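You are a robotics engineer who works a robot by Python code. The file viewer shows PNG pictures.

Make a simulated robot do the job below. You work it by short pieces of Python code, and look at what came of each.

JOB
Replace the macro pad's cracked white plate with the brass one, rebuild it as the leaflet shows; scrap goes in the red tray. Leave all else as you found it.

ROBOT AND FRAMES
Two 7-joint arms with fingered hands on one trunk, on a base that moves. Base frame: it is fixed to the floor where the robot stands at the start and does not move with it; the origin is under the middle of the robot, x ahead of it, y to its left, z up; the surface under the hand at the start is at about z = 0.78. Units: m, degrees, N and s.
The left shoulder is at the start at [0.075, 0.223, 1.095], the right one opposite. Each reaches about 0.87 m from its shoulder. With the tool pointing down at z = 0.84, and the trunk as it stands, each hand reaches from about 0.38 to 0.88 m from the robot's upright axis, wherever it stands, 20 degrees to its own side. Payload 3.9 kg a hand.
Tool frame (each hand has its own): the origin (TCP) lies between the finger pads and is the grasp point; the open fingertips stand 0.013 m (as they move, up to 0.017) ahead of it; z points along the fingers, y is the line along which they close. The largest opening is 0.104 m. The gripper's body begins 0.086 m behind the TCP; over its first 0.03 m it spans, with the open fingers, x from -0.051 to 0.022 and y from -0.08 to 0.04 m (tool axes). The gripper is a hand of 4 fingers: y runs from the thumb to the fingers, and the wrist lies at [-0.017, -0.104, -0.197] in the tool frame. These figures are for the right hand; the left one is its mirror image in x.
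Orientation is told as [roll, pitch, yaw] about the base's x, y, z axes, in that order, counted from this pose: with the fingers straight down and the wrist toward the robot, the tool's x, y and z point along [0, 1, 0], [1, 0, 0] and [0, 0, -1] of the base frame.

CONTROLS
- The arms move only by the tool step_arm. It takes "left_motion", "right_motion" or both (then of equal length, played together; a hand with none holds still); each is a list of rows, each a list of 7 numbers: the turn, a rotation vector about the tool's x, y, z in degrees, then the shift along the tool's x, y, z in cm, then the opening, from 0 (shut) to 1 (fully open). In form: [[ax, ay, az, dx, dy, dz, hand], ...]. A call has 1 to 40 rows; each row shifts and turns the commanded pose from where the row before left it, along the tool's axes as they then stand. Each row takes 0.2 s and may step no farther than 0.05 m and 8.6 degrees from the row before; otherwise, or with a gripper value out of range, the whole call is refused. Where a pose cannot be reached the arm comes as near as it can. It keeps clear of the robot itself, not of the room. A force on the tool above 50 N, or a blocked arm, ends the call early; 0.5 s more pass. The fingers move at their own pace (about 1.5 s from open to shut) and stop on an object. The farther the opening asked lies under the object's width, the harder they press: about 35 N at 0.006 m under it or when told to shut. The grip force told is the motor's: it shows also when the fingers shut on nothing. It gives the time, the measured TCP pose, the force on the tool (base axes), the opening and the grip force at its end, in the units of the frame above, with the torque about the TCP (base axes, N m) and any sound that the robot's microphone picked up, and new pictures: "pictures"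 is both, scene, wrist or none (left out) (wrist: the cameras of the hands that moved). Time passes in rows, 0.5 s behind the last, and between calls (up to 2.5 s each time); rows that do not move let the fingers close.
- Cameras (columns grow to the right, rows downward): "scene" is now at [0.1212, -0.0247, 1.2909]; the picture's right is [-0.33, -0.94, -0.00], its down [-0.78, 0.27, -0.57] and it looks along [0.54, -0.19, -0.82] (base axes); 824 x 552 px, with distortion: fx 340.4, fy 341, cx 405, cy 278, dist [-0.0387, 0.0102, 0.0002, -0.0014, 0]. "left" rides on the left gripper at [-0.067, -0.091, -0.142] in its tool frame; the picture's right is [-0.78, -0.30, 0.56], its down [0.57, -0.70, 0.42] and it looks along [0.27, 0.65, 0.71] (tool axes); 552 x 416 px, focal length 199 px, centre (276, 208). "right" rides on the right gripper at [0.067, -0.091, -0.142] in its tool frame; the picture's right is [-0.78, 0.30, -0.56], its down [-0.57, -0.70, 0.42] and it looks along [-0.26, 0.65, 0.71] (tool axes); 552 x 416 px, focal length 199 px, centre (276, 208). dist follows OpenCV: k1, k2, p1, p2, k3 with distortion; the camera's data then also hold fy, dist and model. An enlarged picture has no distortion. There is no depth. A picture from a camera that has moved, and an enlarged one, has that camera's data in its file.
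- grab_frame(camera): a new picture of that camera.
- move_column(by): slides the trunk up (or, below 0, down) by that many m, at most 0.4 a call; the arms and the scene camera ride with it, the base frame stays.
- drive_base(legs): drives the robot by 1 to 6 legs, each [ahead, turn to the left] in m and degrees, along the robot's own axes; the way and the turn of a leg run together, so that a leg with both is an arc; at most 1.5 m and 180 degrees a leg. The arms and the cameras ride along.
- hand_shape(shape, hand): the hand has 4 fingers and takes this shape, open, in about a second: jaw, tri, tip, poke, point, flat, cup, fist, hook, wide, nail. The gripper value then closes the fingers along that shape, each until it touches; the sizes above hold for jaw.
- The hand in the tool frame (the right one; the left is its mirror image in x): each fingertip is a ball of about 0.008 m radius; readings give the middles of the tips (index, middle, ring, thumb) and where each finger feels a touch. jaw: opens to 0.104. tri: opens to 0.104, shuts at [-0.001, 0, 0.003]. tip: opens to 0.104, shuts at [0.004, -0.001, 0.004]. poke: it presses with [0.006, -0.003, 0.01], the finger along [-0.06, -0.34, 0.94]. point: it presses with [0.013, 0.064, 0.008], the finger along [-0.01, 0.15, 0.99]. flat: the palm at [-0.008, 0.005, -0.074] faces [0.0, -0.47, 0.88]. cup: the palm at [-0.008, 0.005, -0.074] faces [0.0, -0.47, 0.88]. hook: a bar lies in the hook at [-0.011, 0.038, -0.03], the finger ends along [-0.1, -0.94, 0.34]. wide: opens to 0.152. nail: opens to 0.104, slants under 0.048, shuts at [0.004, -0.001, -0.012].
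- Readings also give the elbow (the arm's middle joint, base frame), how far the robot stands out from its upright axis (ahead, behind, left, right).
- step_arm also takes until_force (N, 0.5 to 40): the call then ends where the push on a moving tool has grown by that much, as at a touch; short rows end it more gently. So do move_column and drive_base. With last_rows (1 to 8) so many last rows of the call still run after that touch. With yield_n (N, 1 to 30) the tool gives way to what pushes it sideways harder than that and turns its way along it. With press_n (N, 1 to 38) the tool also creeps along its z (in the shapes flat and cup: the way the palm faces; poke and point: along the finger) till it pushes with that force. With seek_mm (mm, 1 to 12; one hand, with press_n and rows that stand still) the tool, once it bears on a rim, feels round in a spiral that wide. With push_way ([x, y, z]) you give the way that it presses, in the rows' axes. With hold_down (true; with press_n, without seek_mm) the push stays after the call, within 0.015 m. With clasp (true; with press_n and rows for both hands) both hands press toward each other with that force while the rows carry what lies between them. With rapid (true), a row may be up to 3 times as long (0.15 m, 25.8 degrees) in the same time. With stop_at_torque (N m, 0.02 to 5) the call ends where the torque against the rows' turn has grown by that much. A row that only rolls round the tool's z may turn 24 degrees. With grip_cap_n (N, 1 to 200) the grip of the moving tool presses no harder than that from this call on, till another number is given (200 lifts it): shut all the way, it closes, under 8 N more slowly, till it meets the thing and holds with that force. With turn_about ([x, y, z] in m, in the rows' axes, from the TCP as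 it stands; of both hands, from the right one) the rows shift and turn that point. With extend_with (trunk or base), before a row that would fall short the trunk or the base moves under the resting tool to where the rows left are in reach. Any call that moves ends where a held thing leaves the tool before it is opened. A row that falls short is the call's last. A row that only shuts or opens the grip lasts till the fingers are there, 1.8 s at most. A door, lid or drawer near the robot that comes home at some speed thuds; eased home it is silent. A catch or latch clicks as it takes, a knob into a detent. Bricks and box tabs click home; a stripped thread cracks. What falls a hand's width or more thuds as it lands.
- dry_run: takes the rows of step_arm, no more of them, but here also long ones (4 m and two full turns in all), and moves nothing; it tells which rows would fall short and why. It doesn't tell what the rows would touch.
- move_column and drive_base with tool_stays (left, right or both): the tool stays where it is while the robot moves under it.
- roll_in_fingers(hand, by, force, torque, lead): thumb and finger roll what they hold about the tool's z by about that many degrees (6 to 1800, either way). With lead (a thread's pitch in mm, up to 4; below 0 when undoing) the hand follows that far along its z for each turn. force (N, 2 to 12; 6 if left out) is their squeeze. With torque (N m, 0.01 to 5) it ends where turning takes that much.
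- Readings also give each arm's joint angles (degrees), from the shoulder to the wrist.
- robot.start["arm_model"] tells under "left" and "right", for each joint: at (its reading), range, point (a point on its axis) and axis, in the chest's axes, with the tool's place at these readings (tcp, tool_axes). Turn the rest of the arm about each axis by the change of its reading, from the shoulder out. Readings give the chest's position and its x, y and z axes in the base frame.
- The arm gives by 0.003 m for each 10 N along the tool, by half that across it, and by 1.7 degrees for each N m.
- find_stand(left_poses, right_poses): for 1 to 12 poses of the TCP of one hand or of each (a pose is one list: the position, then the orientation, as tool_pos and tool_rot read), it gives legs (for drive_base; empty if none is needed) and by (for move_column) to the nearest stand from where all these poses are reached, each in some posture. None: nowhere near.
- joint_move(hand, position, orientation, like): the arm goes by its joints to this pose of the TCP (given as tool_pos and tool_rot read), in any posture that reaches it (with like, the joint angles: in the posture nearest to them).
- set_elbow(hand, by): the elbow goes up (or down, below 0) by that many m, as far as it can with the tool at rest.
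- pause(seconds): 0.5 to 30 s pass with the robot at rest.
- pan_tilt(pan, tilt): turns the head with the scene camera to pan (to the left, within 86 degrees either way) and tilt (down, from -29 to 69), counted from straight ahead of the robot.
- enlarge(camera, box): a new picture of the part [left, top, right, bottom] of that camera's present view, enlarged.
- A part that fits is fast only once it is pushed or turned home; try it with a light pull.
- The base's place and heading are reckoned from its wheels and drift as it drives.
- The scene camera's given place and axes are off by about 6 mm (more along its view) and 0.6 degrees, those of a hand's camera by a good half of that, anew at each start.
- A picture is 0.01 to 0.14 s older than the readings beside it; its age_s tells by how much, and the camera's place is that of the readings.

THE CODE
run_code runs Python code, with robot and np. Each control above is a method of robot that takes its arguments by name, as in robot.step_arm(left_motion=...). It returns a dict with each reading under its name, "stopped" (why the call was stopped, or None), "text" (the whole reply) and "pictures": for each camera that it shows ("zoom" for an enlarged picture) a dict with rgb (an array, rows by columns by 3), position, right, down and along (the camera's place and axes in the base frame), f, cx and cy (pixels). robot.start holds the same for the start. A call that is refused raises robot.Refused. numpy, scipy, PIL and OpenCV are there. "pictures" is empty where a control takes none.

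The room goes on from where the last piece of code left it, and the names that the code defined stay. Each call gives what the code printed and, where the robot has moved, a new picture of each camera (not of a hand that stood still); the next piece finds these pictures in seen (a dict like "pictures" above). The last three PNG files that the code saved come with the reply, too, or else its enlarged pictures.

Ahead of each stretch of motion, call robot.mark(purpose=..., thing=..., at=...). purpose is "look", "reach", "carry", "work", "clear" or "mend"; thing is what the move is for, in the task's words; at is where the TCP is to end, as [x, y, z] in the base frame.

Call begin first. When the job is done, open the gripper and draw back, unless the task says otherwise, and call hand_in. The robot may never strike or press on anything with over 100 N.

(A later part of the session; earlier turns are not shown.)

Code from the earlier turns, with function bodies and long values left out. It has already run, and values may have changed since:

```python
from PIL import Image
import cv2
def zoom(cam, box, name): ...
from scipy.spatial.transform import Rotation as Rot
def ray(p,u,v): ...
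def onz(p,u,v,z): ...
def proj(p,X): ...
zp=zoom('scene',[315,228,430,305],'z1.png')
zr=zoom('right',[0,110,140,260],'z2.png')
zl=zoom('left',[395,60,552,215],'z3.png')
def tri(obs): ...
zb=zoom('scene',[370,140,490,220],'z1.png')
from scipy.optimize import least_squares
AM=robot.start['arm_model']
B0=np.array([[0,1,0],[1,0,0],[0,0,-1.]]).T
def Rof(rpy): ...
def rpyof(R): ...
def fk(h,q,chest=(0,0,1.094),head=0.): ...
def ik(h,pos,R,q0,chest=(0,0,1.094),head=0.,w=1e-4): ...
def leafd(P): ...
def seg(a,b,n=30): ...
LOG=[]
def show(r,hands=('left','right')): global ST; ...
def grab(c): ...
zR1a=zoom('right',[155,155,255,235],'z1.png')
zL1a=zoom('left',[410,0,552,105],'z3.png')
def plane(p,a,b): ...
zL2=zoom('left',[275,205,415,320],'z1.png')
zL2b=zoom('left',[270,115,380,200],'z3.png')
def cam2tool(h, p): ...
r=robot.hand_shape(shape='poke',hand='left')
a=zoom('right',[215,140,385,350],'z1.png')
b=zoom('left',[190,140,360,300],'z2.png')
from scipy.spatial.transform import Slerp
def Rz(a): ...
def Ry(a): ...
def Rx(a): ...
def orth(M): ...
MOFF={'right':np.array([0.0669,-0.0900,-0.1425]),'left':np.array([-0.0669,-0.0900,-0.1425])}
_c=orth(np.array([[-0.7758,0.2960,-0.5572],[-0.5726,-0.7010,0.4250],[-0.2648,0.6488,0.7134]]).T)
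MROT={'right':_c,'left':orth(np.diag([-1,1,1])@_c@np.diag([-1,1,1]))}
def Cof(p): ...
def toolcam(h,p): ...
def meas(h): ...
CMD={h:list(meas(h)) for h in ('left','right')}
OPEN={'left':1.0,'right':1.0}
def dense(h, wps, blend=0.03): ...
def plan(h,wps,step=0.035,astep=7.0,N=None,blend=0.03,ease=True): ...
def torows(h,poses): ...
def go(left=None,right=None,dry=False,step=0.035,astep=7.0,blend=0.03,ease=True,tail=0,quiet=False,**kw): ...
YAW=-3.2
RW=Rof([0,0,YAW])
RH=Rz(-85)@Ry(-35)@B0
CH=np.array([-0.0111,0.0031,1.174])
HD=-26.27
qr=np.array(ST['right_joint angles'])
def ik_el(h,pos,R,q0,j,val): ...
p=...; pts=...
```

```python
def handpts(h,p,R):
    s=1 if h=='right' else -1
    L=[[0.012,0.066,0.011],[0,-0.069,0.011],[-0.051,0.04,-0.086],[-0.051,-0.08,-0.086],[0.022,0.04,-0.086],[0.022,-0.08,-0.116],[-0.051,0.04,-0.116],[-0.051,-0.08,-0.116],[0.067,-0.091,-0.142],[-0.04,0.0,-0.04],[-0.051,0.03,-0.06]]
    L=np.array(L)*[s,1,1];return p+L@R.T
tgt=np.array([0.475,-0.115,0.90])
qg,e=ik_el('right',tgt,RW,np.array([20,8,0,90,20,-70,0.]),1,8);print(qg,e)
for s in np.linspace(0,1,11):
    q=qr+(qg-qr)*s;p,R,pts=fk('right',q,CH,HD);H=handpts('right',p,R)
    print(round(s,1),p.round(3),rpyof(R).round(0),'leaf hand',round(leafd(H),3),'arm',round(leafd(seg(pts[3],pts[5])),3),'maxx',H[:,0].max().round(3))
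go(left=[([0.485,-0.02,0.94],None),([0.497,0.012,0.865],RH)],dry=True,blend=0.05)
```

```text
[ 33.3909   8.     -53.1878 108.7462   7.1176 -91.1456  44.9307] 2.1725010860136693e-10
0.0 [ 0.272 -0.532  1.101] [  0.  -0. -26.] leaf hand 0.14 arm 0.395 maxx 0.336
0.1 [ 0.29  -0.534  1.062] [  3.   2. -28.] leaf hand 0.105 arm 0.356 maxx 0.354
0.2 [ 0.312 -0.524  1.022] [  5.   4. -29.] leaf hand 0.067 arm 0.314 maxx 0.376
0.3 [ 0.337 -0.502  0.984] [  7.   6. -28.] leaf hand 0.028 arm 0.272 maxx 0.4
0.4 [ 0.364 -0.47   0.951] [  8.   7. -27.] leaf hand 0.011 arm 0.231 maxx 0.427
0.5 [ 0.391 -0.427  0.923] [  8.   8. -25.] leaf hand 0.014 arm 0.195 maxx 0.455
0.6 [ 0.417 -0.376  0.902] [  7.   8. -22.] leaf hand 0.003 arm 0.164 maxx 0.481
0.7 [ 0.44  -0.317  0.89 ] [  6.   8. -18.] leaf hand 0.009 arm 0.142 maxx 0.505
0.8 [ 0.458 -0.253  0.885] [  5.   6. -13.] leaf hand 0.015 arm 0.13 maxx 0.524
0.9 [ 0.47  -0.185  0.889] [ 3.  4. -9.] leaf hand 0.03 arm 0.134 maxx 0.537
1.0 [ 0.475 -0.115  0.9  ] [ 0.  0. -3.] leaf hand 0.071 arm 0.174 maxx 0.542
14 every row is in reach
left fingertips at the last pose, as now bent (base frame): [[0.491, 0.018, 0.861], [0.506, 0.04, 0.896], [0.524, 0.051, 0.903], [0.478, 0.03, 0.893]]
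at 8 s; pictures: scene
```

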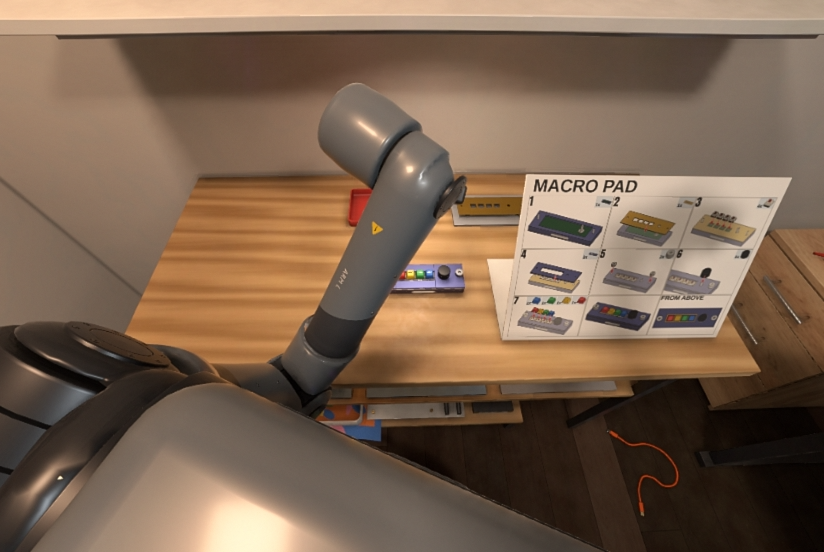

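```python
wl=[([0.485,-0.02,0.94],None),([0.497,0.012,0.865],RH)]
wr=[([0.33,-0.34,1.04],None),([0.39,-0.19,0.96],Rof([0,0,-10]),0.5)]
r=go(left=wl,right=wr,dry=True,blend=0.06)
for (p,R,o) in plan('right',wr,N=14,blend=0.06): print(p.round(3),round(leafd(handpts('right',p,R)),3),end=' | ')
```

```text
14 every row is in reach
left fingertips at the last pose, as now bent (base frame): [[0.491, 0.018, 0.861], [0.506, 0.04, 0.896], [0.524, 0.051, 0.903], [0.478, 0.03, 0.893]]
right fingertips at the last pose, as now bent (base frame): [[0.45, -0.188, 0.958], [0.385, -0.2, 1.007], [0.379, -0.218, 1.015], [0.332, -0.18, 0.96]]
[ 0.275 -0.519  1.095] 0.135 | [ 0.284 -0.49   1.087] 0.125 | [ 0.293 -0.461  1.078] 0.115 | [ 0.302 -0.432  1.069] 0.105 | [ 0.311 -0.404  1.06 ] 0.095 | [ 0.319 -0.375  1.05 ] 0.085 | [ 0.329 -0.347  1.04 ] 0.074 | [ 0.339 -0.32   1.028] 0.061 | [ 0.349 -0.293  1.015] 0.047 | [ 0.359 -0.267  1.001] 0.033 | [ 0.37  -0.241  0.987] 0.019 | [ 0.38  -0.215  0.973] 0.014 | [ 0.387 -0.198  0.964] 0.033 | [ 0.39 -0.19  0.96] 0.043 |
at 8 s; pictures: scene
```

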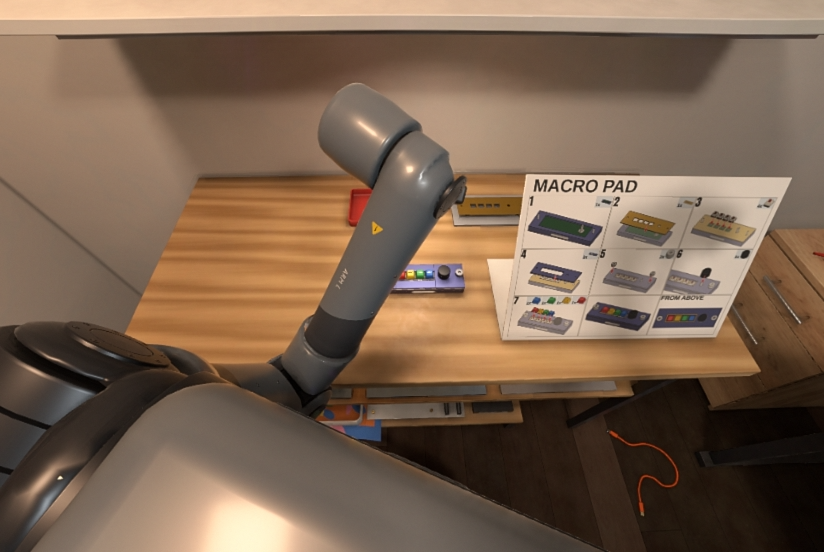

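```python
wr=[([0.315,-0.34,1.04],None,0.32),([0.372,-0.175,0.96],Rof([0,0,-10]))]
r=go(left=wl,right=wr,dry=True,blend=0.06)
if 'every row is in reach' in r['text']:
    robot.mark(purpose='reach',thing='macro pad and its keycaps',at=[0.372,-0.175,0.96])
    r=go(left=wl,right=wr,blend=0.06)
    print(r['right_fingertips'])
```

```text
14 right hand would fall short: row 5, 6, 7, 8 (row 5: joint 4, 6 at its end (1 is at the shoulder); short by 0.017 m and 0.0 degrees; another posture of the arm reaches the last pose; with extend_with the robot looks for a place from which the rows are in reach)
left fingertips at the last pose, as now bent (base frame): [[0.491, 0.018, 0.861], [0.506, 0.04, 0.896], [0.524, 0.051, 0.903], [0.478, 0.03, 0.893]]
right fingertips at the last pose, as now bent (base frame): [[0.432, -0.173, 0.958], [0.367, -0.185, 1.007], [0.36, -0.204, 1.015], [0.313, -0.165, 0.96]]
at 8 s; pictures: scene
```

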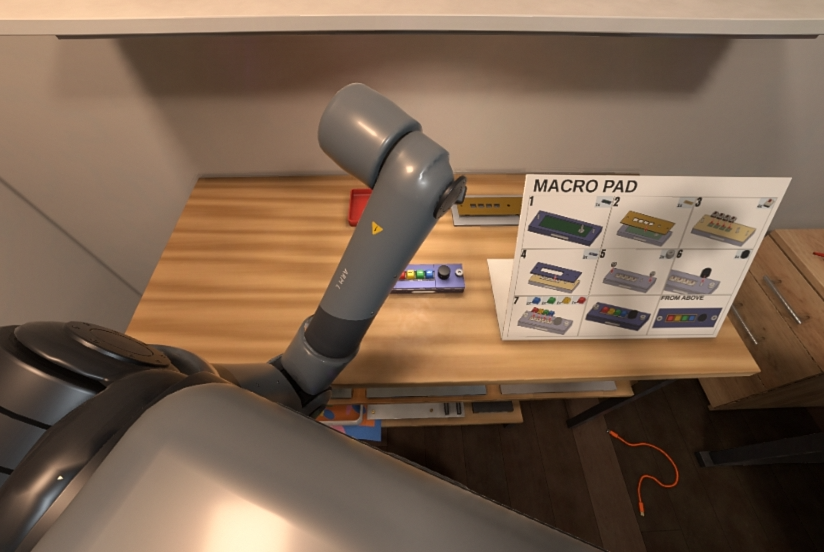

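```python
wr=[([0.333,-0.35,1.045],None,0.32),([0.385,-0.175,0.97],Rof([0,0,-10]))]
r=go(left=wl,right=wr,dry=True,blend=0.06)
if 'every row is in reach' in r['text']:
    robot.mark(purpose='reach',thing='macro pad and its keycaps',at=[0.385,-0.175,0.97])
    r=go(left=wl,right=wr,blend=0.06)
    print(r['right_fingertips'])
```

```text
14 every row is in reach
left fingertips at the last pose, as now bent (base frame): [[0.491, 0.018, 0.861], [0.506, 0.04, 0.896], [0.524, 0.051, 0.903], [0.478, 0.03, 0.893]]
right fingertips at the last pose, as now bent (base frame): [[0.445, -0.173, 0.968], [0.38, -0.185, 1.017], [0.374, -0.203, 1.025], [0.327, -0.165, 0.97]]
left cam-derived [0.4972 0.0136 0.8649] [ -0.04 -34.88 -84.79] minus aim mm [ 0.22  1.55 -0.08] reading minus cam [-0.32  0.55 -0.42]
right cam-derived [ 0.3848 -0.1733  0.9708] [-0.12 -0.21 -9.99] minus aim mm [-0.2   1.72  0.77] reading minus cam [ 1.   -1.02 -0.47]
t=11.2 stopped=None
 left: pos [0.4969, 0.0141, 0.8645] rot [-0.1, -35.0, -84.7] F [-0.7, 0.0, -0.2] T [0.0, 0.01, 0.01] w 0.0002 gf 0.1 elbow [0.1576, 0.288, 0.9085] q [-13.8, 20.2, 17.2, 122.5, 88.6, -75.9, -59.6]
 right: pos [0.3858, -0.1743, 0.9703] rot [-0.1, -0.1, -10.1] F [-0.4, -0.2, 0.9] T [0.01, 0.01, 0.0] w 0.0332 gf 0.0 elbow [0.0927, -0.3977, 0.9772] q [37.0, 27.4, -52.6, 135.2, 18.5, -105.5, 59.8]
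 extra {"left joints allow a turn about the tool's z of": [160.0, -80.0], "right joints allow a turn about the tool's z of": [20.0, -250.0]}
[[0.0093, 0.0234, 0.0034], [-0.0112, -0.0027, -0.046], [-0.0304, -0.0068, -0.054], [-0.0006, -0.0254, 0.0033]]
at 11 s; pictures: scene, right, left
```

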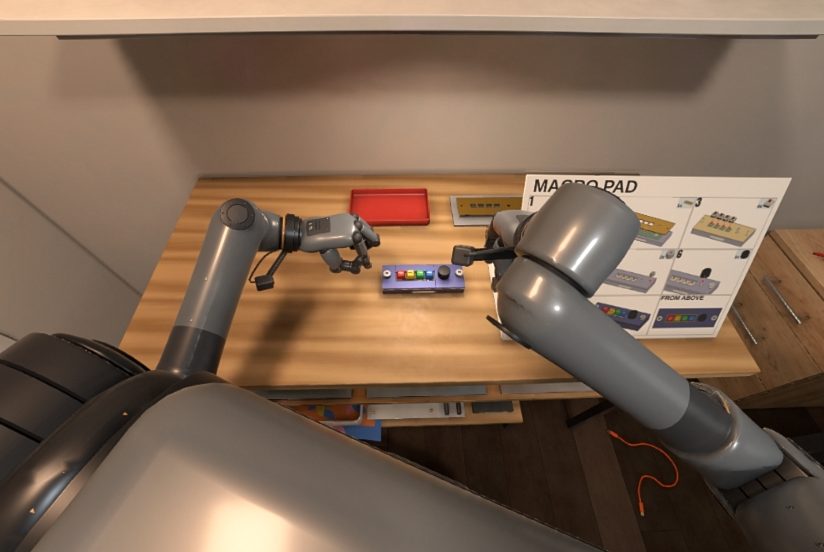

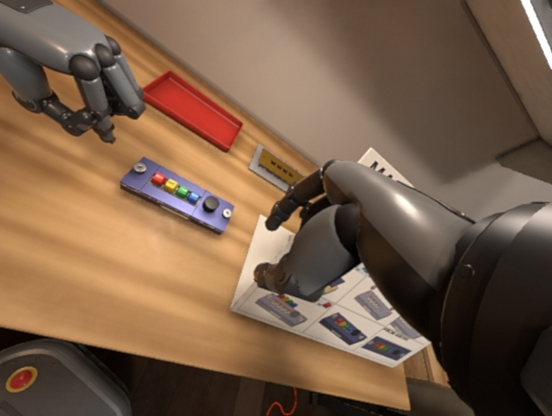

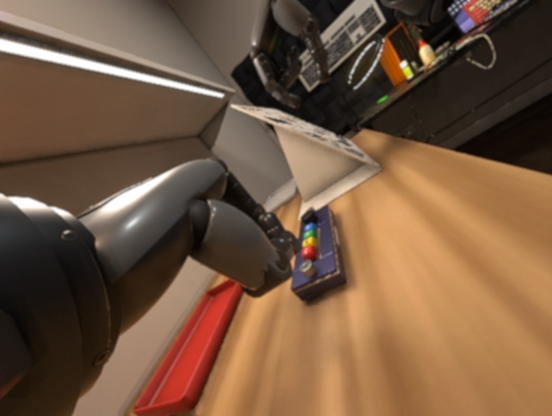

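```python
print(meas('left')[0],meas('right')[0])
zR3=zoom('right',[110,140,245,245],'z1.png')
zS3=zoom('scene',[370,240,480,313],'z2.png')
zL3=zoom('left',[250,195,390,305],'z3.png')
zR3b=zoom('right',[235,130,325,200],'s1.png')
zS3b=zoom('scene',[440,175,540,242],'s2.png')
for n in ('z1','z2','z3'): Image.open(n+'.png').save(n+'b.png')
```

```text
[0.4972 0.0136 0.8649] [ 0.3848 -0.1733  0.9708]
at 11 s; pictures: z1b.png, z2b.png, z3b.png
```

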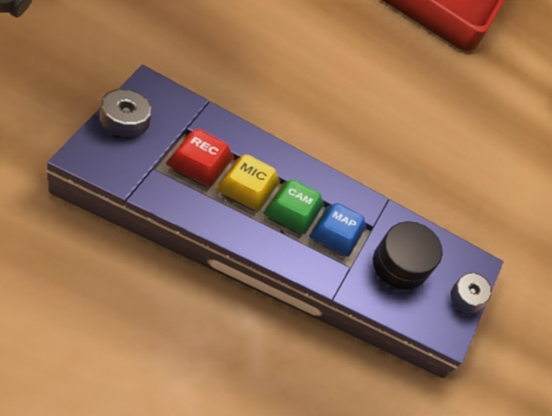

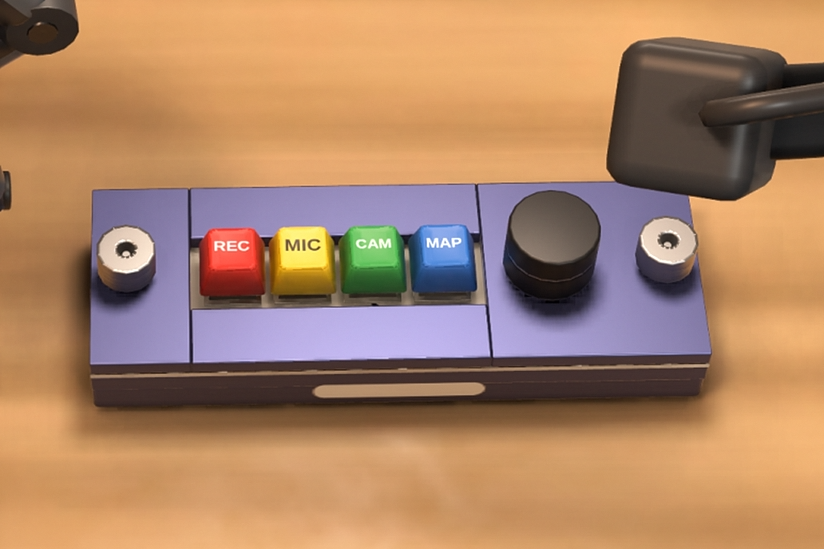

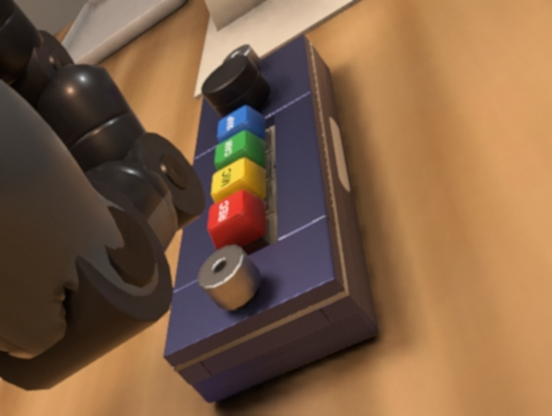

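```python
# observations: (camera, pre-turn?, picture, {feature:(u,v)}, sigma px)
OBS=[
('scene',1,zp,dict(BL=(68,232),BR=(689,97),FR=(754,264),FL=(104,413),nL=(117,286),nR=(685,156),BLs=(174,209),BRs=(476,144),FLs=(213,390),FRs=(531,314),kn=(566,165),FLb=(120,459),FRb=(750,312)),1.5),
('left',1,zl,dict(BL=(155,290),FL=(247,373),nL=(218,299),BLs=(212,255),FLs=(316,333),BRs=(404,137),FLb=(246,390)),1.5),
('right',1,zr,dict(BR=(295,272),FR=(194,351),nR=(223,288),BRs=(186,205),kn=(155,246),FRb=(197,362)),1.5),
('left',0,zL2,dict(BR=(304,36),FR=(420,95),FL=(194,402),nR=(339,70),nL=(148,333),BRs=(235,132),BLs=(139,267),FRs=(337,201),FLs=(229,350),kn=(295,123)),1.2),
('scene',0,zS3,dict(BL=(92,190),FL=(90,364),FR=(711,353),BLs=(189,188),BRs=(476,184),FLs=(190,363),FRs=(491,358),nL=(126,248),nR=(667,239),kn=(553,227),FLb=(95,406),FRb=(700,394)),1.5),
('right',0,zR3,dict(BL=(143,65),FL=(47,163),BR=(503,261),FR=(460,364),BLs=(209,101),FLs=(125,201),BRs=(387,199),FRs=(334,301),nL=(126,106),nR=(474,289),kn=(412,249),FLb=(49,193),FRb=(443,376)),1.2),
('left',0,zL3,dict(BL=(164,356),FL=(340,276),FR=(304,34),FLs=(326,216),FRs=(311,92),nL=(220,265),FLb=(378,335),BLb=(210,402)),1.5),
('scene',1,zb,dict(pBL=(135,245),pBR=(604,160),pFL=(183,361),phL=(187,295),phR=(607,216),phE=(518,233)),1.5),
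('right',1,zR1a,dict(pBL=(172,73),pFL=(91,146),pBR=(447,278),pFR=(396,359),phL=(151,121),phE=(354,268),phR=(406,306)),1.5),
('left',1,zL1a,dict(pBL=(59,296),pFL=(151,334),pBR=(432,21),phL=(124,297),phE=(393,105),phR=(476,45)),1.5),
('left',0,zL2b,dict(pBL=(88,300),pFL=(167,337),pBR=(277,42),pFR=(369,55),phL=(135,301),phE=(271,115),phR=(308,65)),1.5),
]
PAR=dict(cx=0.492,cy=-0.09,yaw=-3.2,zt=0.80,L=0.165,W=0.0575,un=0.072,hn=0.011,u1=-0.056,u2=0.024,uk=0.041,hk=0.02,hb=0.02,px=0.692,py=-0.278,pyaw=-3.2,pz=0.79,dx=0.,dy=0.,dyaw=0.)
for c in ('scene','left','right'):
    for k in range(6): PAR[f'{c}{k}']=0.
def padpt(P,u,v,w=0.):
    return np.array([P['cx'],P['cy'],P['zt']])+Rz(P['yaw'])@np.array([v,-u,w])
def platept(P,u,v,w=0.):
    return np.array([P['px'],P['py'],P['pz']])+Rz(P['pyaw'])@np.array([v,-u,w])
def feat(P,n):
    L,W=P['L']/2,P['W']/2
    d=dict(BL=(-L,W,0),BR=(L,W,0),FL=(-L,-W,0),FR=(L,-W,0),nL=(-P['un'],0,P['hn']),nR=(P['un'],0,P['hn']),BLs=(P['u1'],W,0),BRs=(P['u2'],W,0),FLs=(P['u1'],-W,0),FRs=(P['u2'],-W,0),kn=(P['uk'],0,P['hk']),FLb=(-L,-W,-P['hb']),FRb=(L,-W,-P['hb']),BLb=(-L,W,-P['hb']),hL=(-P['un'],0,0),hR=(P['un'],0,0),hE=(P['uk'],0,0))
    if n[0]=='p': return platept(P,*d[n[1:]])
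    return padpt(P,*d[n])
def fixcam(p,c,P=None,pre=0):
    P=P or PAR
    C=Cof(p);o=np.array(p['position'])+C@np.array([P[f'{c}{k}'] for k in range(3)])
    C=C@Rot.from_rotvec([P[f'{c}{k}'] for k in range(3,6)],degrees=True).as_matrix()
    if pre:
        o=Rz(P['dyaw'])@o+[P['dx'],P['dy'],0];C=Rz(P['dyaw'])@C
    q=dict(p);q.update(position=o,right=C[:,0],down=C[:,1],along=C[:,2]);return q
PRI={'dx':(0,0.004),'dy':(0,0.004),'dyaw':(0,0.5)}
for c,s,a in (('scene',0.005,0.5),('left',0.0025,0.3),('right',0.0025,0.3)):
    for k in range(3): PRI[f'{c}{k}']=(0,s);PRI[f'{c}{k+3}']=(0,a)
EXTRA=[]
def resid(P):
    r=[]
    for c,pre,p,ob,s in OBS:
        q=fixcam(p,c,P,pre);n=list(ob)
        r.append(((proj(q,np.array([feat(P,k) for k in n]))-np.array([ob[k] for k in n])-0.5)/s).ravel())
    for f in EXTRA: r.append(np.atleast_1d(f(P)))
    r.append([(P[k]-m)/s for k,(m,s) in PRI.items()])
    return np.concatenate(r)
def solve(verbose=True):
    global PAR,SIG
    K=list(PAR);sc=np.array([1. if ('yaw' in k or k[-1] in '345' and k[:-1] in ('scene','left','right')) else 0.001 for k in K])
    s=least_squares(lambda x:resid(dict(zip(K,x*sc))),np.array([PAR[k] for k in K])/sc,loss='soft_l1',f_scale=2.)
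    PAR=dict(zip(K,s.x*sc));SIG=dict(zip(K,np.sqrt(np.diag(np.linalg.pinv(s.jac.T@s.jac)))))
    if verbose: print('rms',np.sqrt(np.mean(s.fun**2)),' '.join(f"{k}={x:.2f}({SIG[k]:.2f})" for k,x in zip(K,s.x)))
solve()
for c,pre,p,ob,s in OBS:
    q=fixcam(p,c,PAR,pre);n=list(ob)
    e=proj(q,np.array([feat(PAR,k) for k in n]))-np.array([ob[k] for k in n])-0.5
    print(c,pre,{k:tuple(x.round(1).tolist()) for k,x in zip(n,e)})
```

```text
rms 0.8563789176107914 cx=496.56(0.61) cy=-87.46(0.54) yaw=-2.83(0.10) zt=803.82(1.12) L=166.45(0.28) W=57.59(0.20) un=73.38(0.15) hn=12.41(0.29) u1=-56.27(0.18) u2=24.42(0.18) uk=41.78(0.20) hk=18.50(0.49) hb=21.34(0.32) px=693.22(1.11) py=-274.78(0.74) pyaw=-2.69(0.15) pz=798.38(1.49) dx=-0.26(0.31) dy=0.90(0.71) dyaw=-0.13(0.07) scene0=-2.92(1.81) scene1=-5.87(1.96) scene2=-7.35(1.39) scene3=-0.06(0.16) scene4=-0.09(0.15) scene5=-0.27(0.10) left0=0.22(1.28) left1=-0.42(0.98) left2=-3.97(0.82) left3=-0.11(0.12) left4=0.09(0.11) left5=0.21(0.07) right0=4.03(1.09) right1=0.88(1.21) right2=-1.74(1.09) right3=-0.29(0.16) right4=0.05(0.17) right5=0.32(0.11)
scene 1 {'BL': (1.3, 1.4), 'BR': (-0.1, -0.2), 'FR': (-0.1, -1.7), 'FL': (0.4, 0.5), 'nL': (-0.3, -3.0), 'nR': (0.3, -0.5), 'BLs': (-0.8, 1.5), 'BRs': (-0.2, -0.2), 'FLs': (0.4, -1.9), 'FRs': (-0.2, 0.2), 'kn': (-0.1, 2.1), 'FLb': (-0.2, 0.9), 'FRb': (0.7, -1.0)}
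left 1 {'BL': (-0.6, -1.3), 'FL': (0.2, -1.3), 'nL': (1.1, -0.2), 'BLs': (-1.5, -0.8), 'FLs': (0.4, 1.4), 'BRs': (-1.7, -0.7), 'FLb': (-0.1, 3.6)}
right 1 {'BR': (-0.5, -0.6), 'FR': (-5.3, 1.0), 'nR': (-0.4, 0.1), 'BRs': (0.8, -0.5), 'kn': (-0.3, -2.3), 'FRb': (-0.3, 3.3)}
left 0 {'BR': (0.7, -1.1), 'FR': (-2.7, -2.3), 'FL': (-0.7, 1.1), 'nR': (-0.3, -0.6), 'nL': (-0.4, 0.3), 'BRs': (-0.3, -0.6), 'BLs': (-1.0, -2.3), 'FRs': (1.6, 0.8), 'FLs': (0.8, 2.5), 'kn': (-1.2, -1.2)}
scene 0 {'BL': (0.4, -0.1), 'FL': (-0.9, 0.3), 'FR': (-0.3, 0.3), 'BLs': (-0.3, 0.3), 'BRs': (0.7, -0.6), 'FLs': (0.0, -0.5), 'FRs': (0.5, -0.8), 'nL': (-1.1, 0.6), 'nR': (1.3, 0.3), 'kn': (0.7, 1.3), 'FLb': (-1.6, -0.3), 'FRb': (-0.8, 0.9)}
right 0 {'BL': (-0.4, 0.9), 'FL': (1.1, 0.1), 'BR': (-0.8, 0.6), 'FR': (0.4, -1.6), 'BLs': (0.4, 1.2), 'FLs': (0.9, -0.3), 'BRs': (1.5, 0.7), 'FRs': (-2.3, -0.8), 'nL': (1.2, 1.2), 'nR': (-0.4, -0.5), 'kn': (0.5, -1.2), 'FLb': (-0.9, -0.8), 'FRb': (-0.0, 2.4)}
left 0 {'BL': (2.2, 0.0), 'FL': (-4.6, 2.2), 'FR': (-0.3, -0.3), 'FLs': (1.4, 0.7), 'FRs': (0.3, 0.2), 'nL': (1.7, 0.8), 'FLb': (1.2, -3.7), 'BLb': (-0.9, 0.2)}
scene 1 {'pBL': (1.1, 1.6), 'pBR': (-1.1, -1.2), 'pFL': (-0.9, -1.5), 'phL': (0.7, 1.3), 'phR': (-0.2, -0.3), 'phE': (0.7, -0.3)}
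right 1 {'pBL': (-0.6, 0.8), 'pFL': (0.2, -1.6), 'pBR': (1.1, 0.0), 'pFR': (-1.1, -0.7), 'phL': (0.3, 0.1), 'phE': (0.5, -0.3), 'phR': (0.5, -0.8)}
left 1 {'pBL': (0.8, -1.5), 'pFL': (0.6, -1.7), 'pBR': (0.3, 0.1), 'phL': (0.2, 0.6), 'phE': (-0.1, 0.4), 'phR': (0.2, 0.8)}
left 0 {'pBL': (0.1, 0.4), 'pFL': (-3.4, 0.1), 'pBR': (0.0, 0.3), 'pFR': (-0.5, 1.3), 'phL': (1.0, 1.0), 'phE': (1.1, 0.7), 'phR': (1.3, -0.2)}
at 11 s; pictures: none, as the robot has not moved
```

```python
def topad(X,P=None):
    P=P or PAR
    d=Rz(P['yaw']).T@(np.asarray(X)-[P['cx'],P['cy'],P['zt']]);return np.array([-d[1],d[0],d[2]])*1000
def T3(*obs):
    X,e=tri([(fixcam(p,c,PAR,pre),u+.5,v+.5) for c,pre,p,u,v in obs]);return topad(X).round(2),e
print('REC',T3(('scene',0,zS3,231,246),('left',0,zL3,224,210),('right',0,zR3,205,148),('left',0,zL2,184,281)))
print('MIC',T3(('scene',0,zS3,302,245),('left',0,zL3,225,177),('right',0,zR3,252,171),('left',0,zL2,209,246)))
print('CAM',T3(('scene',0,zS3,373,244),('left',0,zL3,229,149),('right',0,zR3,300,195),('left',0,zL2,234,212)))
print('MAP',T3(('scene',0,zS3,444,243),('left',0,zL3,231,125),('right',0,zR3,344,219),('left',0,zL2,258,178)))
print('red base FL',T3(('scene',0,zS3,200,296),('left',0,zL3,264,240),('right',0,zR3,167,167)))
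print('red base FR',T3(('scene',0,zS3,265,295),('right',0,zR3,209,187),('left',0,zL2,218,283)))
print('win FL',T3(('scene',0,zS3,191,310),('right',0,zR3,154,170),('left',0,zL2,203,325)))
KU=[-0.0445,-0.02545,-0.0064,0.01265]
BALL_L=np.array([-0.0068,-0.0067,0.0013])
RH=Rz(-85)@Ry(-36)@B0
def holdpose(u,v,w,R=None):
    R=RH if R is None else R
    return padpt(PAR,u,v,w+0.008)-R@BALL_L
MID=np.array([0.004,-0.0007,0.0035])
RK=Rof([0,0,PAR['yaw']-14])
def pinch(u,v,w,R,mid=None):
    return padpt(PAR,u,v,w)-R@(MID if mid is None else mid)
hp=holdpose(-PAR['un'],0,PAR['hn'])
go(left=[(hp+[0,0,0.02],RH),(hp,RH)],right=[(pinch(KU[3],-0.02,0.08,RK),RK),(pinch(KU[3],0,0.009,RK),RK),(pinch(KU[3],0,0.03,RK),RK),(pinch(KU[0],0,0.03,RK),RK),(pinch(KU[0],0,0.009,RK),RK)],dry=True)
```

```text
REC (array([-44.77,   0.91,  11.55]), [0.04, 0.36, 0.43, 0.26])
MIC (array([-25.81,   1.05,  11.84]), [0.44, 0.56, 0.33, 0.22])
CAM (array([-6.53,  1.27, 11.29]), [0.34, 0.07, 0.49, 0.25])
MAP (array([12.57,  1.62, 10.58]), [0.43, 0.12, 0.23, 0.33])
red base FL (array([-53.22,  -7.33,   0.17]), [0.31, 0.9, 0.71])
red base FR (array([-36.35,  -8.67,   2.22]), [0.63, 0.22, 0.53])
win FL (array([-55.52, -13.15,   1.71]), [0.35, 0.4, 0.38])
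11 every row is in reach
left fingertips at the last pose, as now bent (base frame): [[0.5, -0.006, 0.824], [0.516, 0.014, 0.864], [0.534, 0.024, 0.869], [0.488, 0.004, 0.857]]
right fingertips at the last pose, as now bent (base frame): [[0.524, -0.045, 0.813], [0.493, -0.057, 0.863], [0.484, -0.074, 0.871], [0.475, -0.04, 0.814]]
at 11 s; pictures: scene
```

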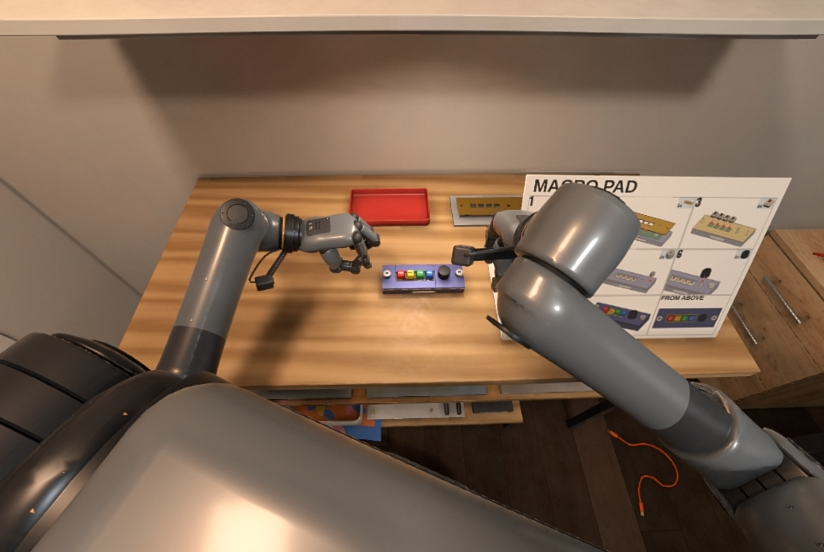

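```python
print(ST['left_fingertips'],ST['right_fingertips'])
print(hp,hp+RH@BALL_L, hp+RH@np.array(ST['left_fingertips'][0]))
print(CMD['left'][0],rpyof(CMD['left'][1]))
r=robot.dry_run(left_motion=[[0,0,0,0,0,0,1]],right_motion=[[0,0,0,0,0,0,0.32]]);print(r['text']);print(r.keys())
for h in ('left','right'):
    print(CMD[h][0]+np.array(ST[h+'_fingertips'])@CMD[h][1].T)
```

```text
[[-0.0052, -0.0124, -0.0019], [0.0105, -0.0041, -0.0444], [0.0297, -0.0075, -0.0535], [-0.0175, -0.0025, -0.0349]] [[0.0093, 0.0234, 0.0034], [-0.0112, -0.0027, -0.046], [-0.0304, -0.0068, -0.054], [-0.0006, -0.0254, 0.0033]]
[ 0.5074 -0.0182  0.8292] [ 0.5002 -0.0142  0.8242] [ 0.5012 -0.0076  0.8235]
[0.497 0.012 0.865] [  0. -35. -85.]
every row is in reach
left fingertips at the last pose, as now bent (base frame): [[0.49, 0.024, 0.86], [0.505, 0.044, 0.9], [0.524, 0.053, 0.906], [0.478, 0.034, 0.893]]
right fingertips at the last pose, as now bent (base frame): [[0.41, -0.17, 0.967], [0.381, -0.185, 1.017], [0.374, -0.203, 1.025], [0.361, -0.171, 0.968]]
dict_keys(['stopped', 'text', 'every row is in reach', 'left fingertips at the last pose, as now bent (base frame)', 'right fingertips at the last pose, as now bent (base frame)', 'pictures'])
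[[0.4908 0.0228 0.8594]
 [0.5049 0.0416 0.899 ]
 [0.5234 0.0513 0.9045]
 [0.4776 0.0325 0.8922]]
[[ 0.4097 -0.1699  0.9666]
 [ 0.3804 -0.1856  1.016 ]
 [ 0.373  -0.2038  1.024 ]
 [ 0.3599 -0.1712  0.9667]]
at 11 s; pictures: scene
```

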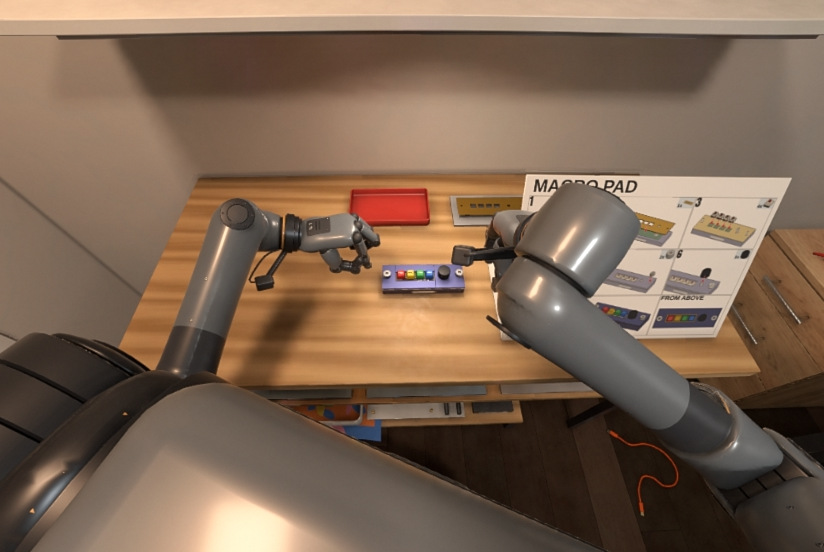

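```python
def sync(*hs):
    for h in hs or ('left','right'): CMD[h]=list(meas(h))
sync()
BALL_L=np.array(ST['left_fingertips'][0])
hp=holdpose(-PAR['un'],0,PAR['hn'])
wl=[(hp+[0,0.005,0.025],RH),(hp+[0,0,0.006],RH)]
wr=[(pinch(KU[3]+0.01,-0.05,0.09,RK),RK),(pinch(KU[3],0,0.045,RK),RK),(pinch(KU[3],0,0.028,RK),RK)]
r=go(left=wl,right=wr,dry=True)
robot.mark(purpose='reach',thing='blue keycap',at=wr[-1][0].tolist())
r=go(left=wl,right=wr)
print(r['left_fingertips'],r['right_fingertips'])
def zat(c,X,half,name,aspect=None):
    # enlarge around a base-frame point; half = half width in m at that point
    p=grab(c);q=fixcam(p,c);uv=proj(q,X)[0];d=(np.asarray(X)-q['position'])@q['along']
    H,Wd=p['rgb'].shape[:2];hw=half*p['f']/d;hh=hw*H/Wd
    box=[uv[0]-hw,uv[1]-hh,uv[0]+hw,uv[1]+hh]
    dx=max(0,-box[0])-max(0,box[2]-Wd);dy=max(0,-box[1])-max(0,box[3]-H)
    box=[int(round(box[0]+dx)),int(round(box[1]+dy)),int(round(box[2]+dx)),int(round(box[3]+dy))]
    z=robot.enlarge(camera=c,box=box)['pictures']['zoom']
    if name:
        im=Image.fromarray(z['rgb'])
        im.save(name)
    return z
zR4=zat('right',padpt(PAR,-0.01,0,0),0.085,'z1.png')
zL4=zat('left',padpt(PAR,-0.04,0,0.01),0.06,'z2.png')
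zS4=zat('scene',padpt(PAR,-0.02,0,0.01),0.09,'z3.png')
```

```text
8 every row is in reach
left fingertips at the last pose, as now bent (base frame): [[0.499, -0.014, 0.831], [0.514, 0.006, 0.87], [0.533, 0.015, 0.876], [0.487, -0.004, 0.864]]
right fingertips at the last pose, as now bent (base frame): [[0.521, -0.104, 0.831], [0.49, -0.115, 0.881], [0.481, -0.132, 0.889], [0.472, -0.098, 0.832]]
left cam-derived [ 0.5059 -0.0252  0.8353] [ -0.27 -35.85 -85.22] minus aim mm [-0.4  -0.4  -0.64] reading minus cam [-0.14 -0.87  1.75]
right cam-derived [ 0.4976 -0.1047  0.8359] [  0.2    0.31 -16.75] minus aim mm [ 2.16 -0.57  0.57] reading minus cam [0.79 0.1  0.02]
t=13.3 stopped=None
 left: pos [0.5058, -0.0261, 0.8371] rot [-0.2, -35.9, -85.2] F [-1.1, 0.1, -0.2] T [0.02, 0.01, 0.02] w 0.0002 gf 0.1 elbow [0.1692, 0.2707, 0.9019] q [-10.3, 18.2, 11.4, 116.8, 85.2, -72.3, -62.5]
 right: pos [0.4984, -0.1046, 0.8359] rot [0.1, 0.4, -16.9] F [-0.8, -0.3, -0.3] T [0.01, 0.07, -0.01] w 0.0334 gf 0.1 elbow [0.1474, -0.3294, 0.9717] q [42.8, 11.3, -66.5, 97.0, 9.0, -86.0, 70.8]
 extra {"left joints allow a turn about the tool's z of": [160.0, -60.0], "right joints allow a turn about the tool's z of": [50.0, -160.0]}
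[[-0.0052, -0.0124, -0.0019], [0.0105, -0.0041, -0.0444], [0.0297, -0.0075, -0.0535], [-0.0175, -0.0025, -0.0349]] [[0.0093, 0.0234, 0.0034], [-0.0112, -0.0027, -0.046], [-0.0304, -0.0068, -0.054], [-0.0006, -0.0254, 0.0033]]
at 13 s; pictures: scene, right, left, z1.png, z2.png, z3.png
```

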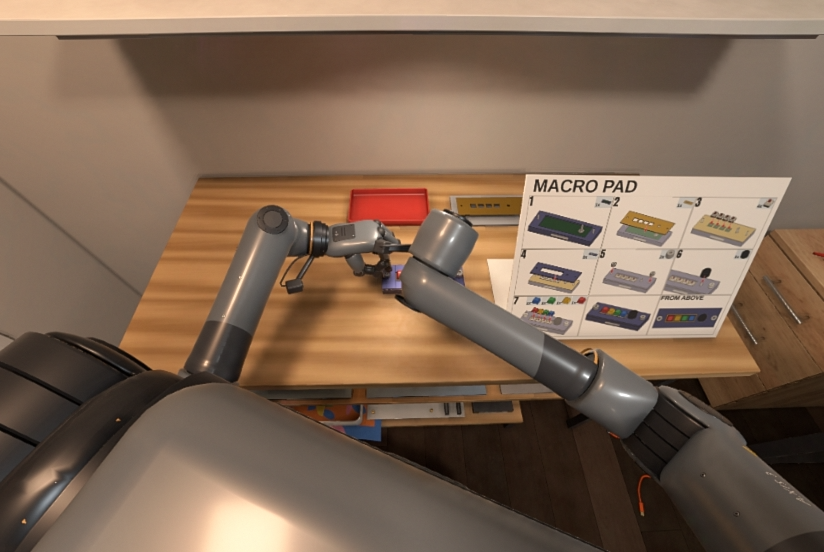

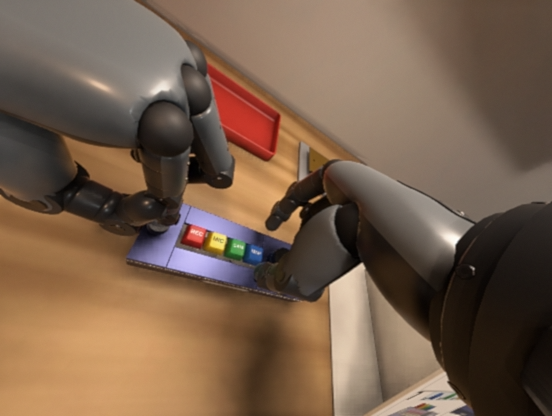

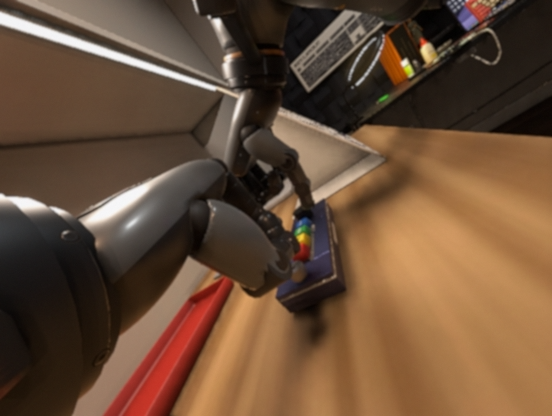

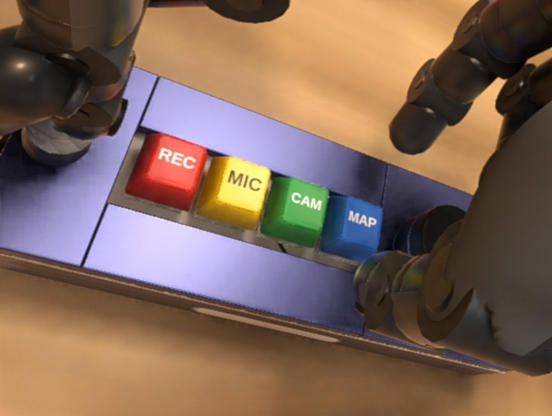

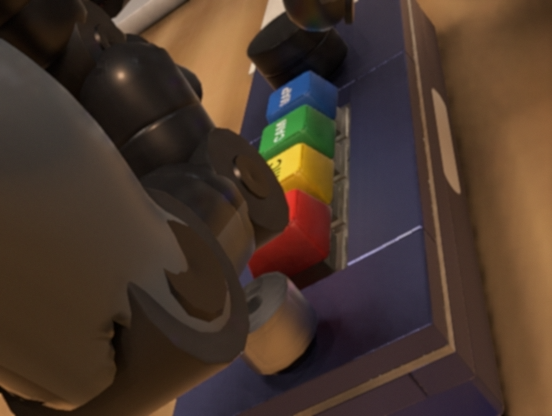

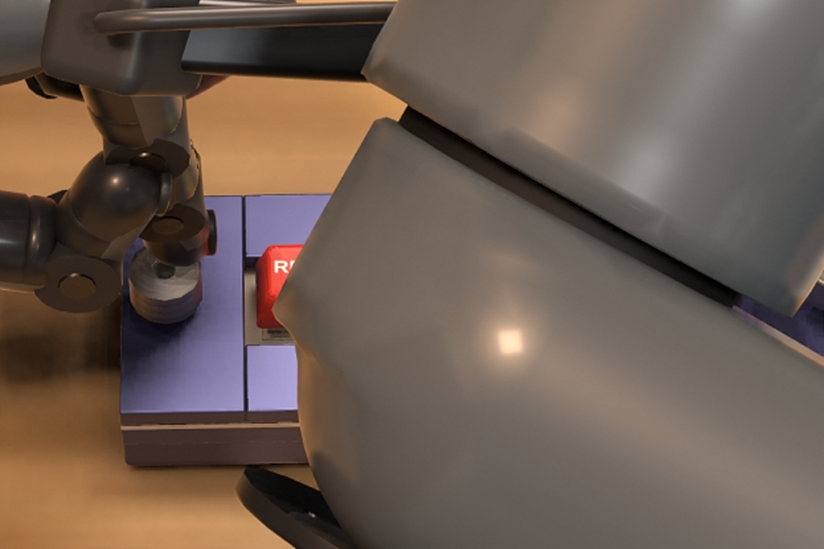

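```python
def box_lines(f,u0,u1,v0,v1,w): 
    c=[f(u0,v0,w),f(u1,v0,w),f(u1,v1,w),f(u0,v1,w)];return [np.array([c[i],c[(i+1)%4]]) for i in range(4)]
def circ(f,u,v,w,r,n=33): return [np.array([f(u+r*np.cos(a),v+r*np.sin(a),w) for a in np.linspace(0,2*np.pi,n)])]
def padlines(P=None):
    P=P or PAR;f=lambda u,v,w:padpt(P,u,v,w);L,W=P['L']/2,P['W']/2
    ls=box_lines(f,-L,L,-W,W,0)+box_lines(f,P['u1'],P['u2'],-W,W,0)+box_lines(f,-L,L,-W,W,-P['hb'])
    for k in KU: ls+=box_lines(f,k-0.0062,k+0.0062,-0.0062,0.0062,0.0113)
    ls+=circ(f,-P['un'],0,P['hn'],0.0075)+circ(f,P['un'],0,P['hn'],0.0075)+circ(f,P['uk'],0,P['hk'],0.012)
    return ls
def tips(h,r=None):
    r=r or ST;p,R=meas(h);return p+np.array(r[h+'_fingertips'])@R.T
def overlay(z,c,lines,name,balls=(),sc=2,col=(0,255,0)):
    q=fixcam(z,c);im=cv2.resize(z['rgb'],None,fx=sc,fy=sc,interpolation=cv2.INTER_CUBIC).copy()
    for l in lines:
        cv2.polylines(im,[np.round((proj(q,l)*sc-0.5)*16).astype(np.int32)],False,col,1,cv2.LINE_AA,4)
    for b in balls:
        uv=proj(q,b)[0];d=(b-q['position'])@q['along']
        a=np.linspace(0,2*np.pi,40);n=(b-q['position'])/np.linalg.norm(b-q['position']);e1=np.cross(n,[0,0,1.]);e1/=np.linalg.norm(e1);e2=np.cross(n,e1)
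        l=b+0.008*(np.outer(np.cos(a),e1)+np.outer(np.sin(a),e2))
        cv2.polylines(im,[np.round((proj(q,l)*sc-0.5)*16).astype(np.int32)],False,(255,0,255),1,cv2.LINE_AA,4)
    Image.fromarray(im).save(name)
tr=tips('right');tl=tips('left');bl=[tr[0],tr[3],tl[0]]
overlay(zR4,'right',padlines(),'z1.png',bl);overlay(zL4,'left',padlines(),'z2.png',bl);overlay(zS4,'scene',padlines(),'z3.png',bl,sc=1)
```

```text
at 13 s; pictures: z1.png, z2.png, z3.png
```

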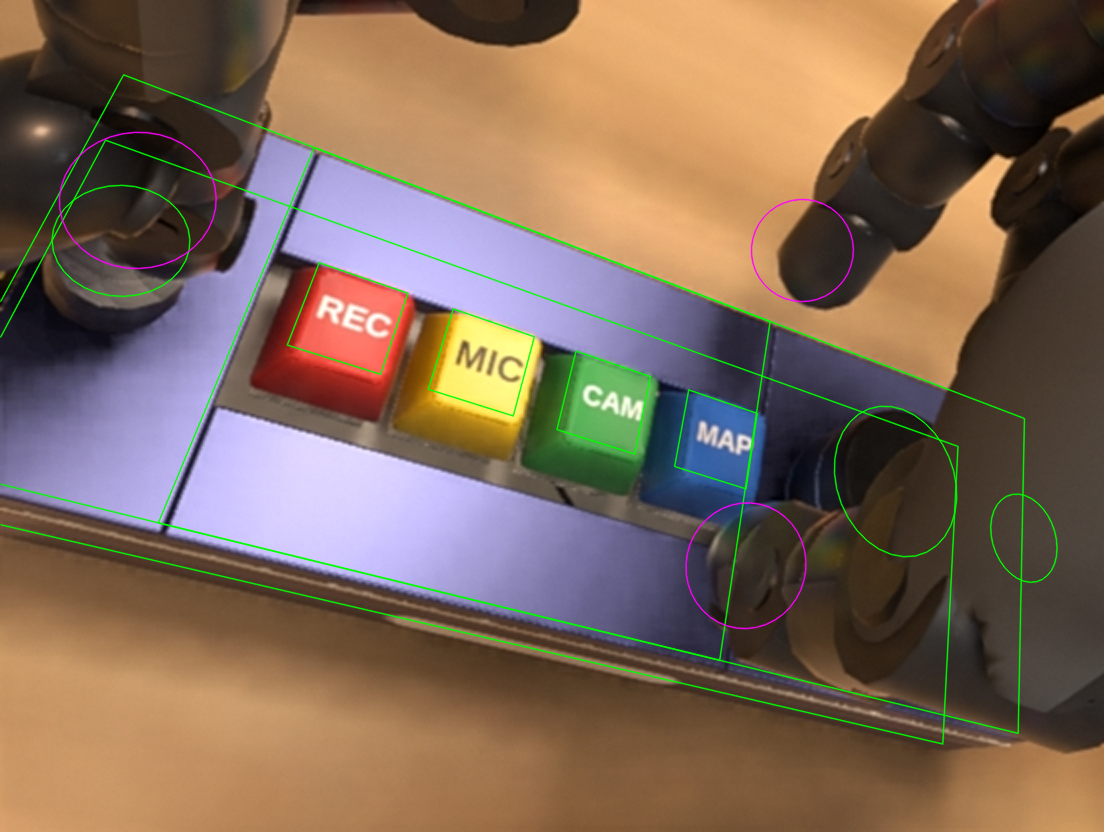

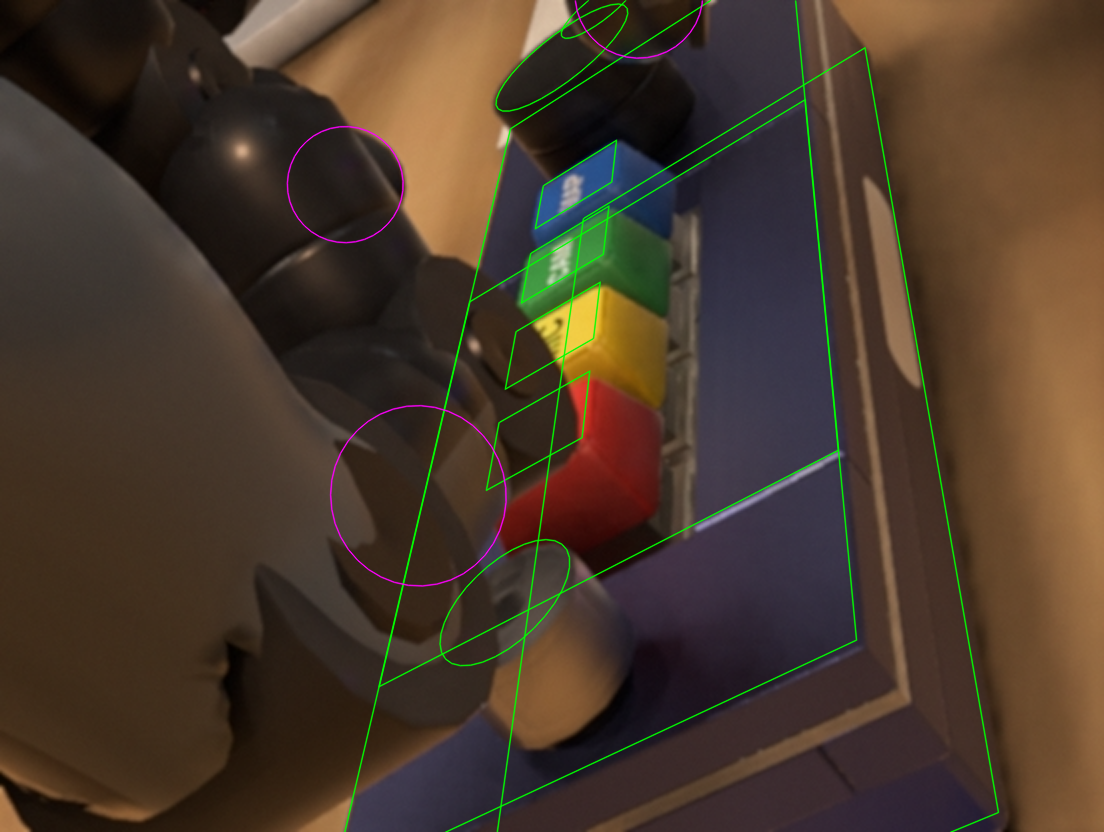

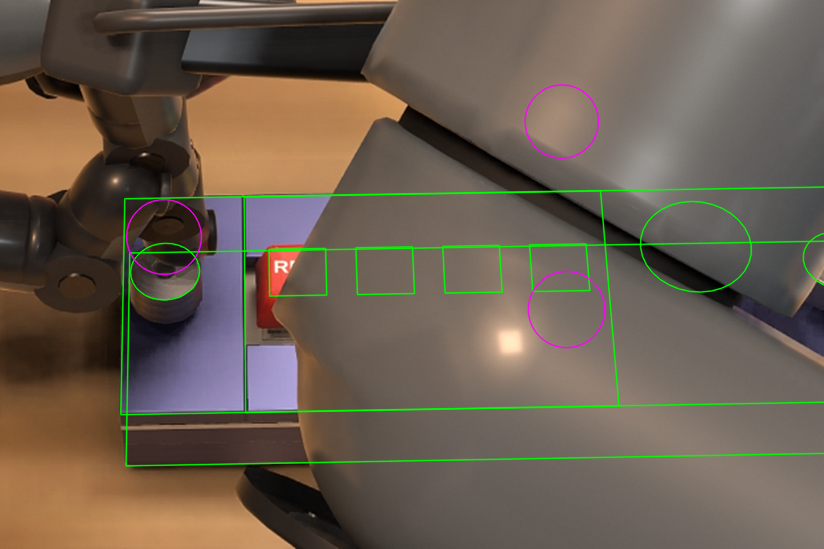

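```python
za=zat('right',(tr[0]+tr[3])/2,0.04,None);overlay(za,'right',[],'z1.png',bl)
zb_=zat('left',(tr[0]+tr[3])/2,0.055,None);overlay(zb_,'left',[],'z2.png',bl)
zc=zat('scene',tl[0],0.04,None);overlay(zc,'scene',[],'z3.png',bl,sc=1)
for n in ('z1','z2','z3'):
    a=np.array(Image.open(n+'.png')).astype(float)/255;Image.fromarray((a**0.6*255).astype(np.uint8)).save(n+'.png')
```

```text
at 13 s; pictures: z1.png, z2.png, z3.png
```

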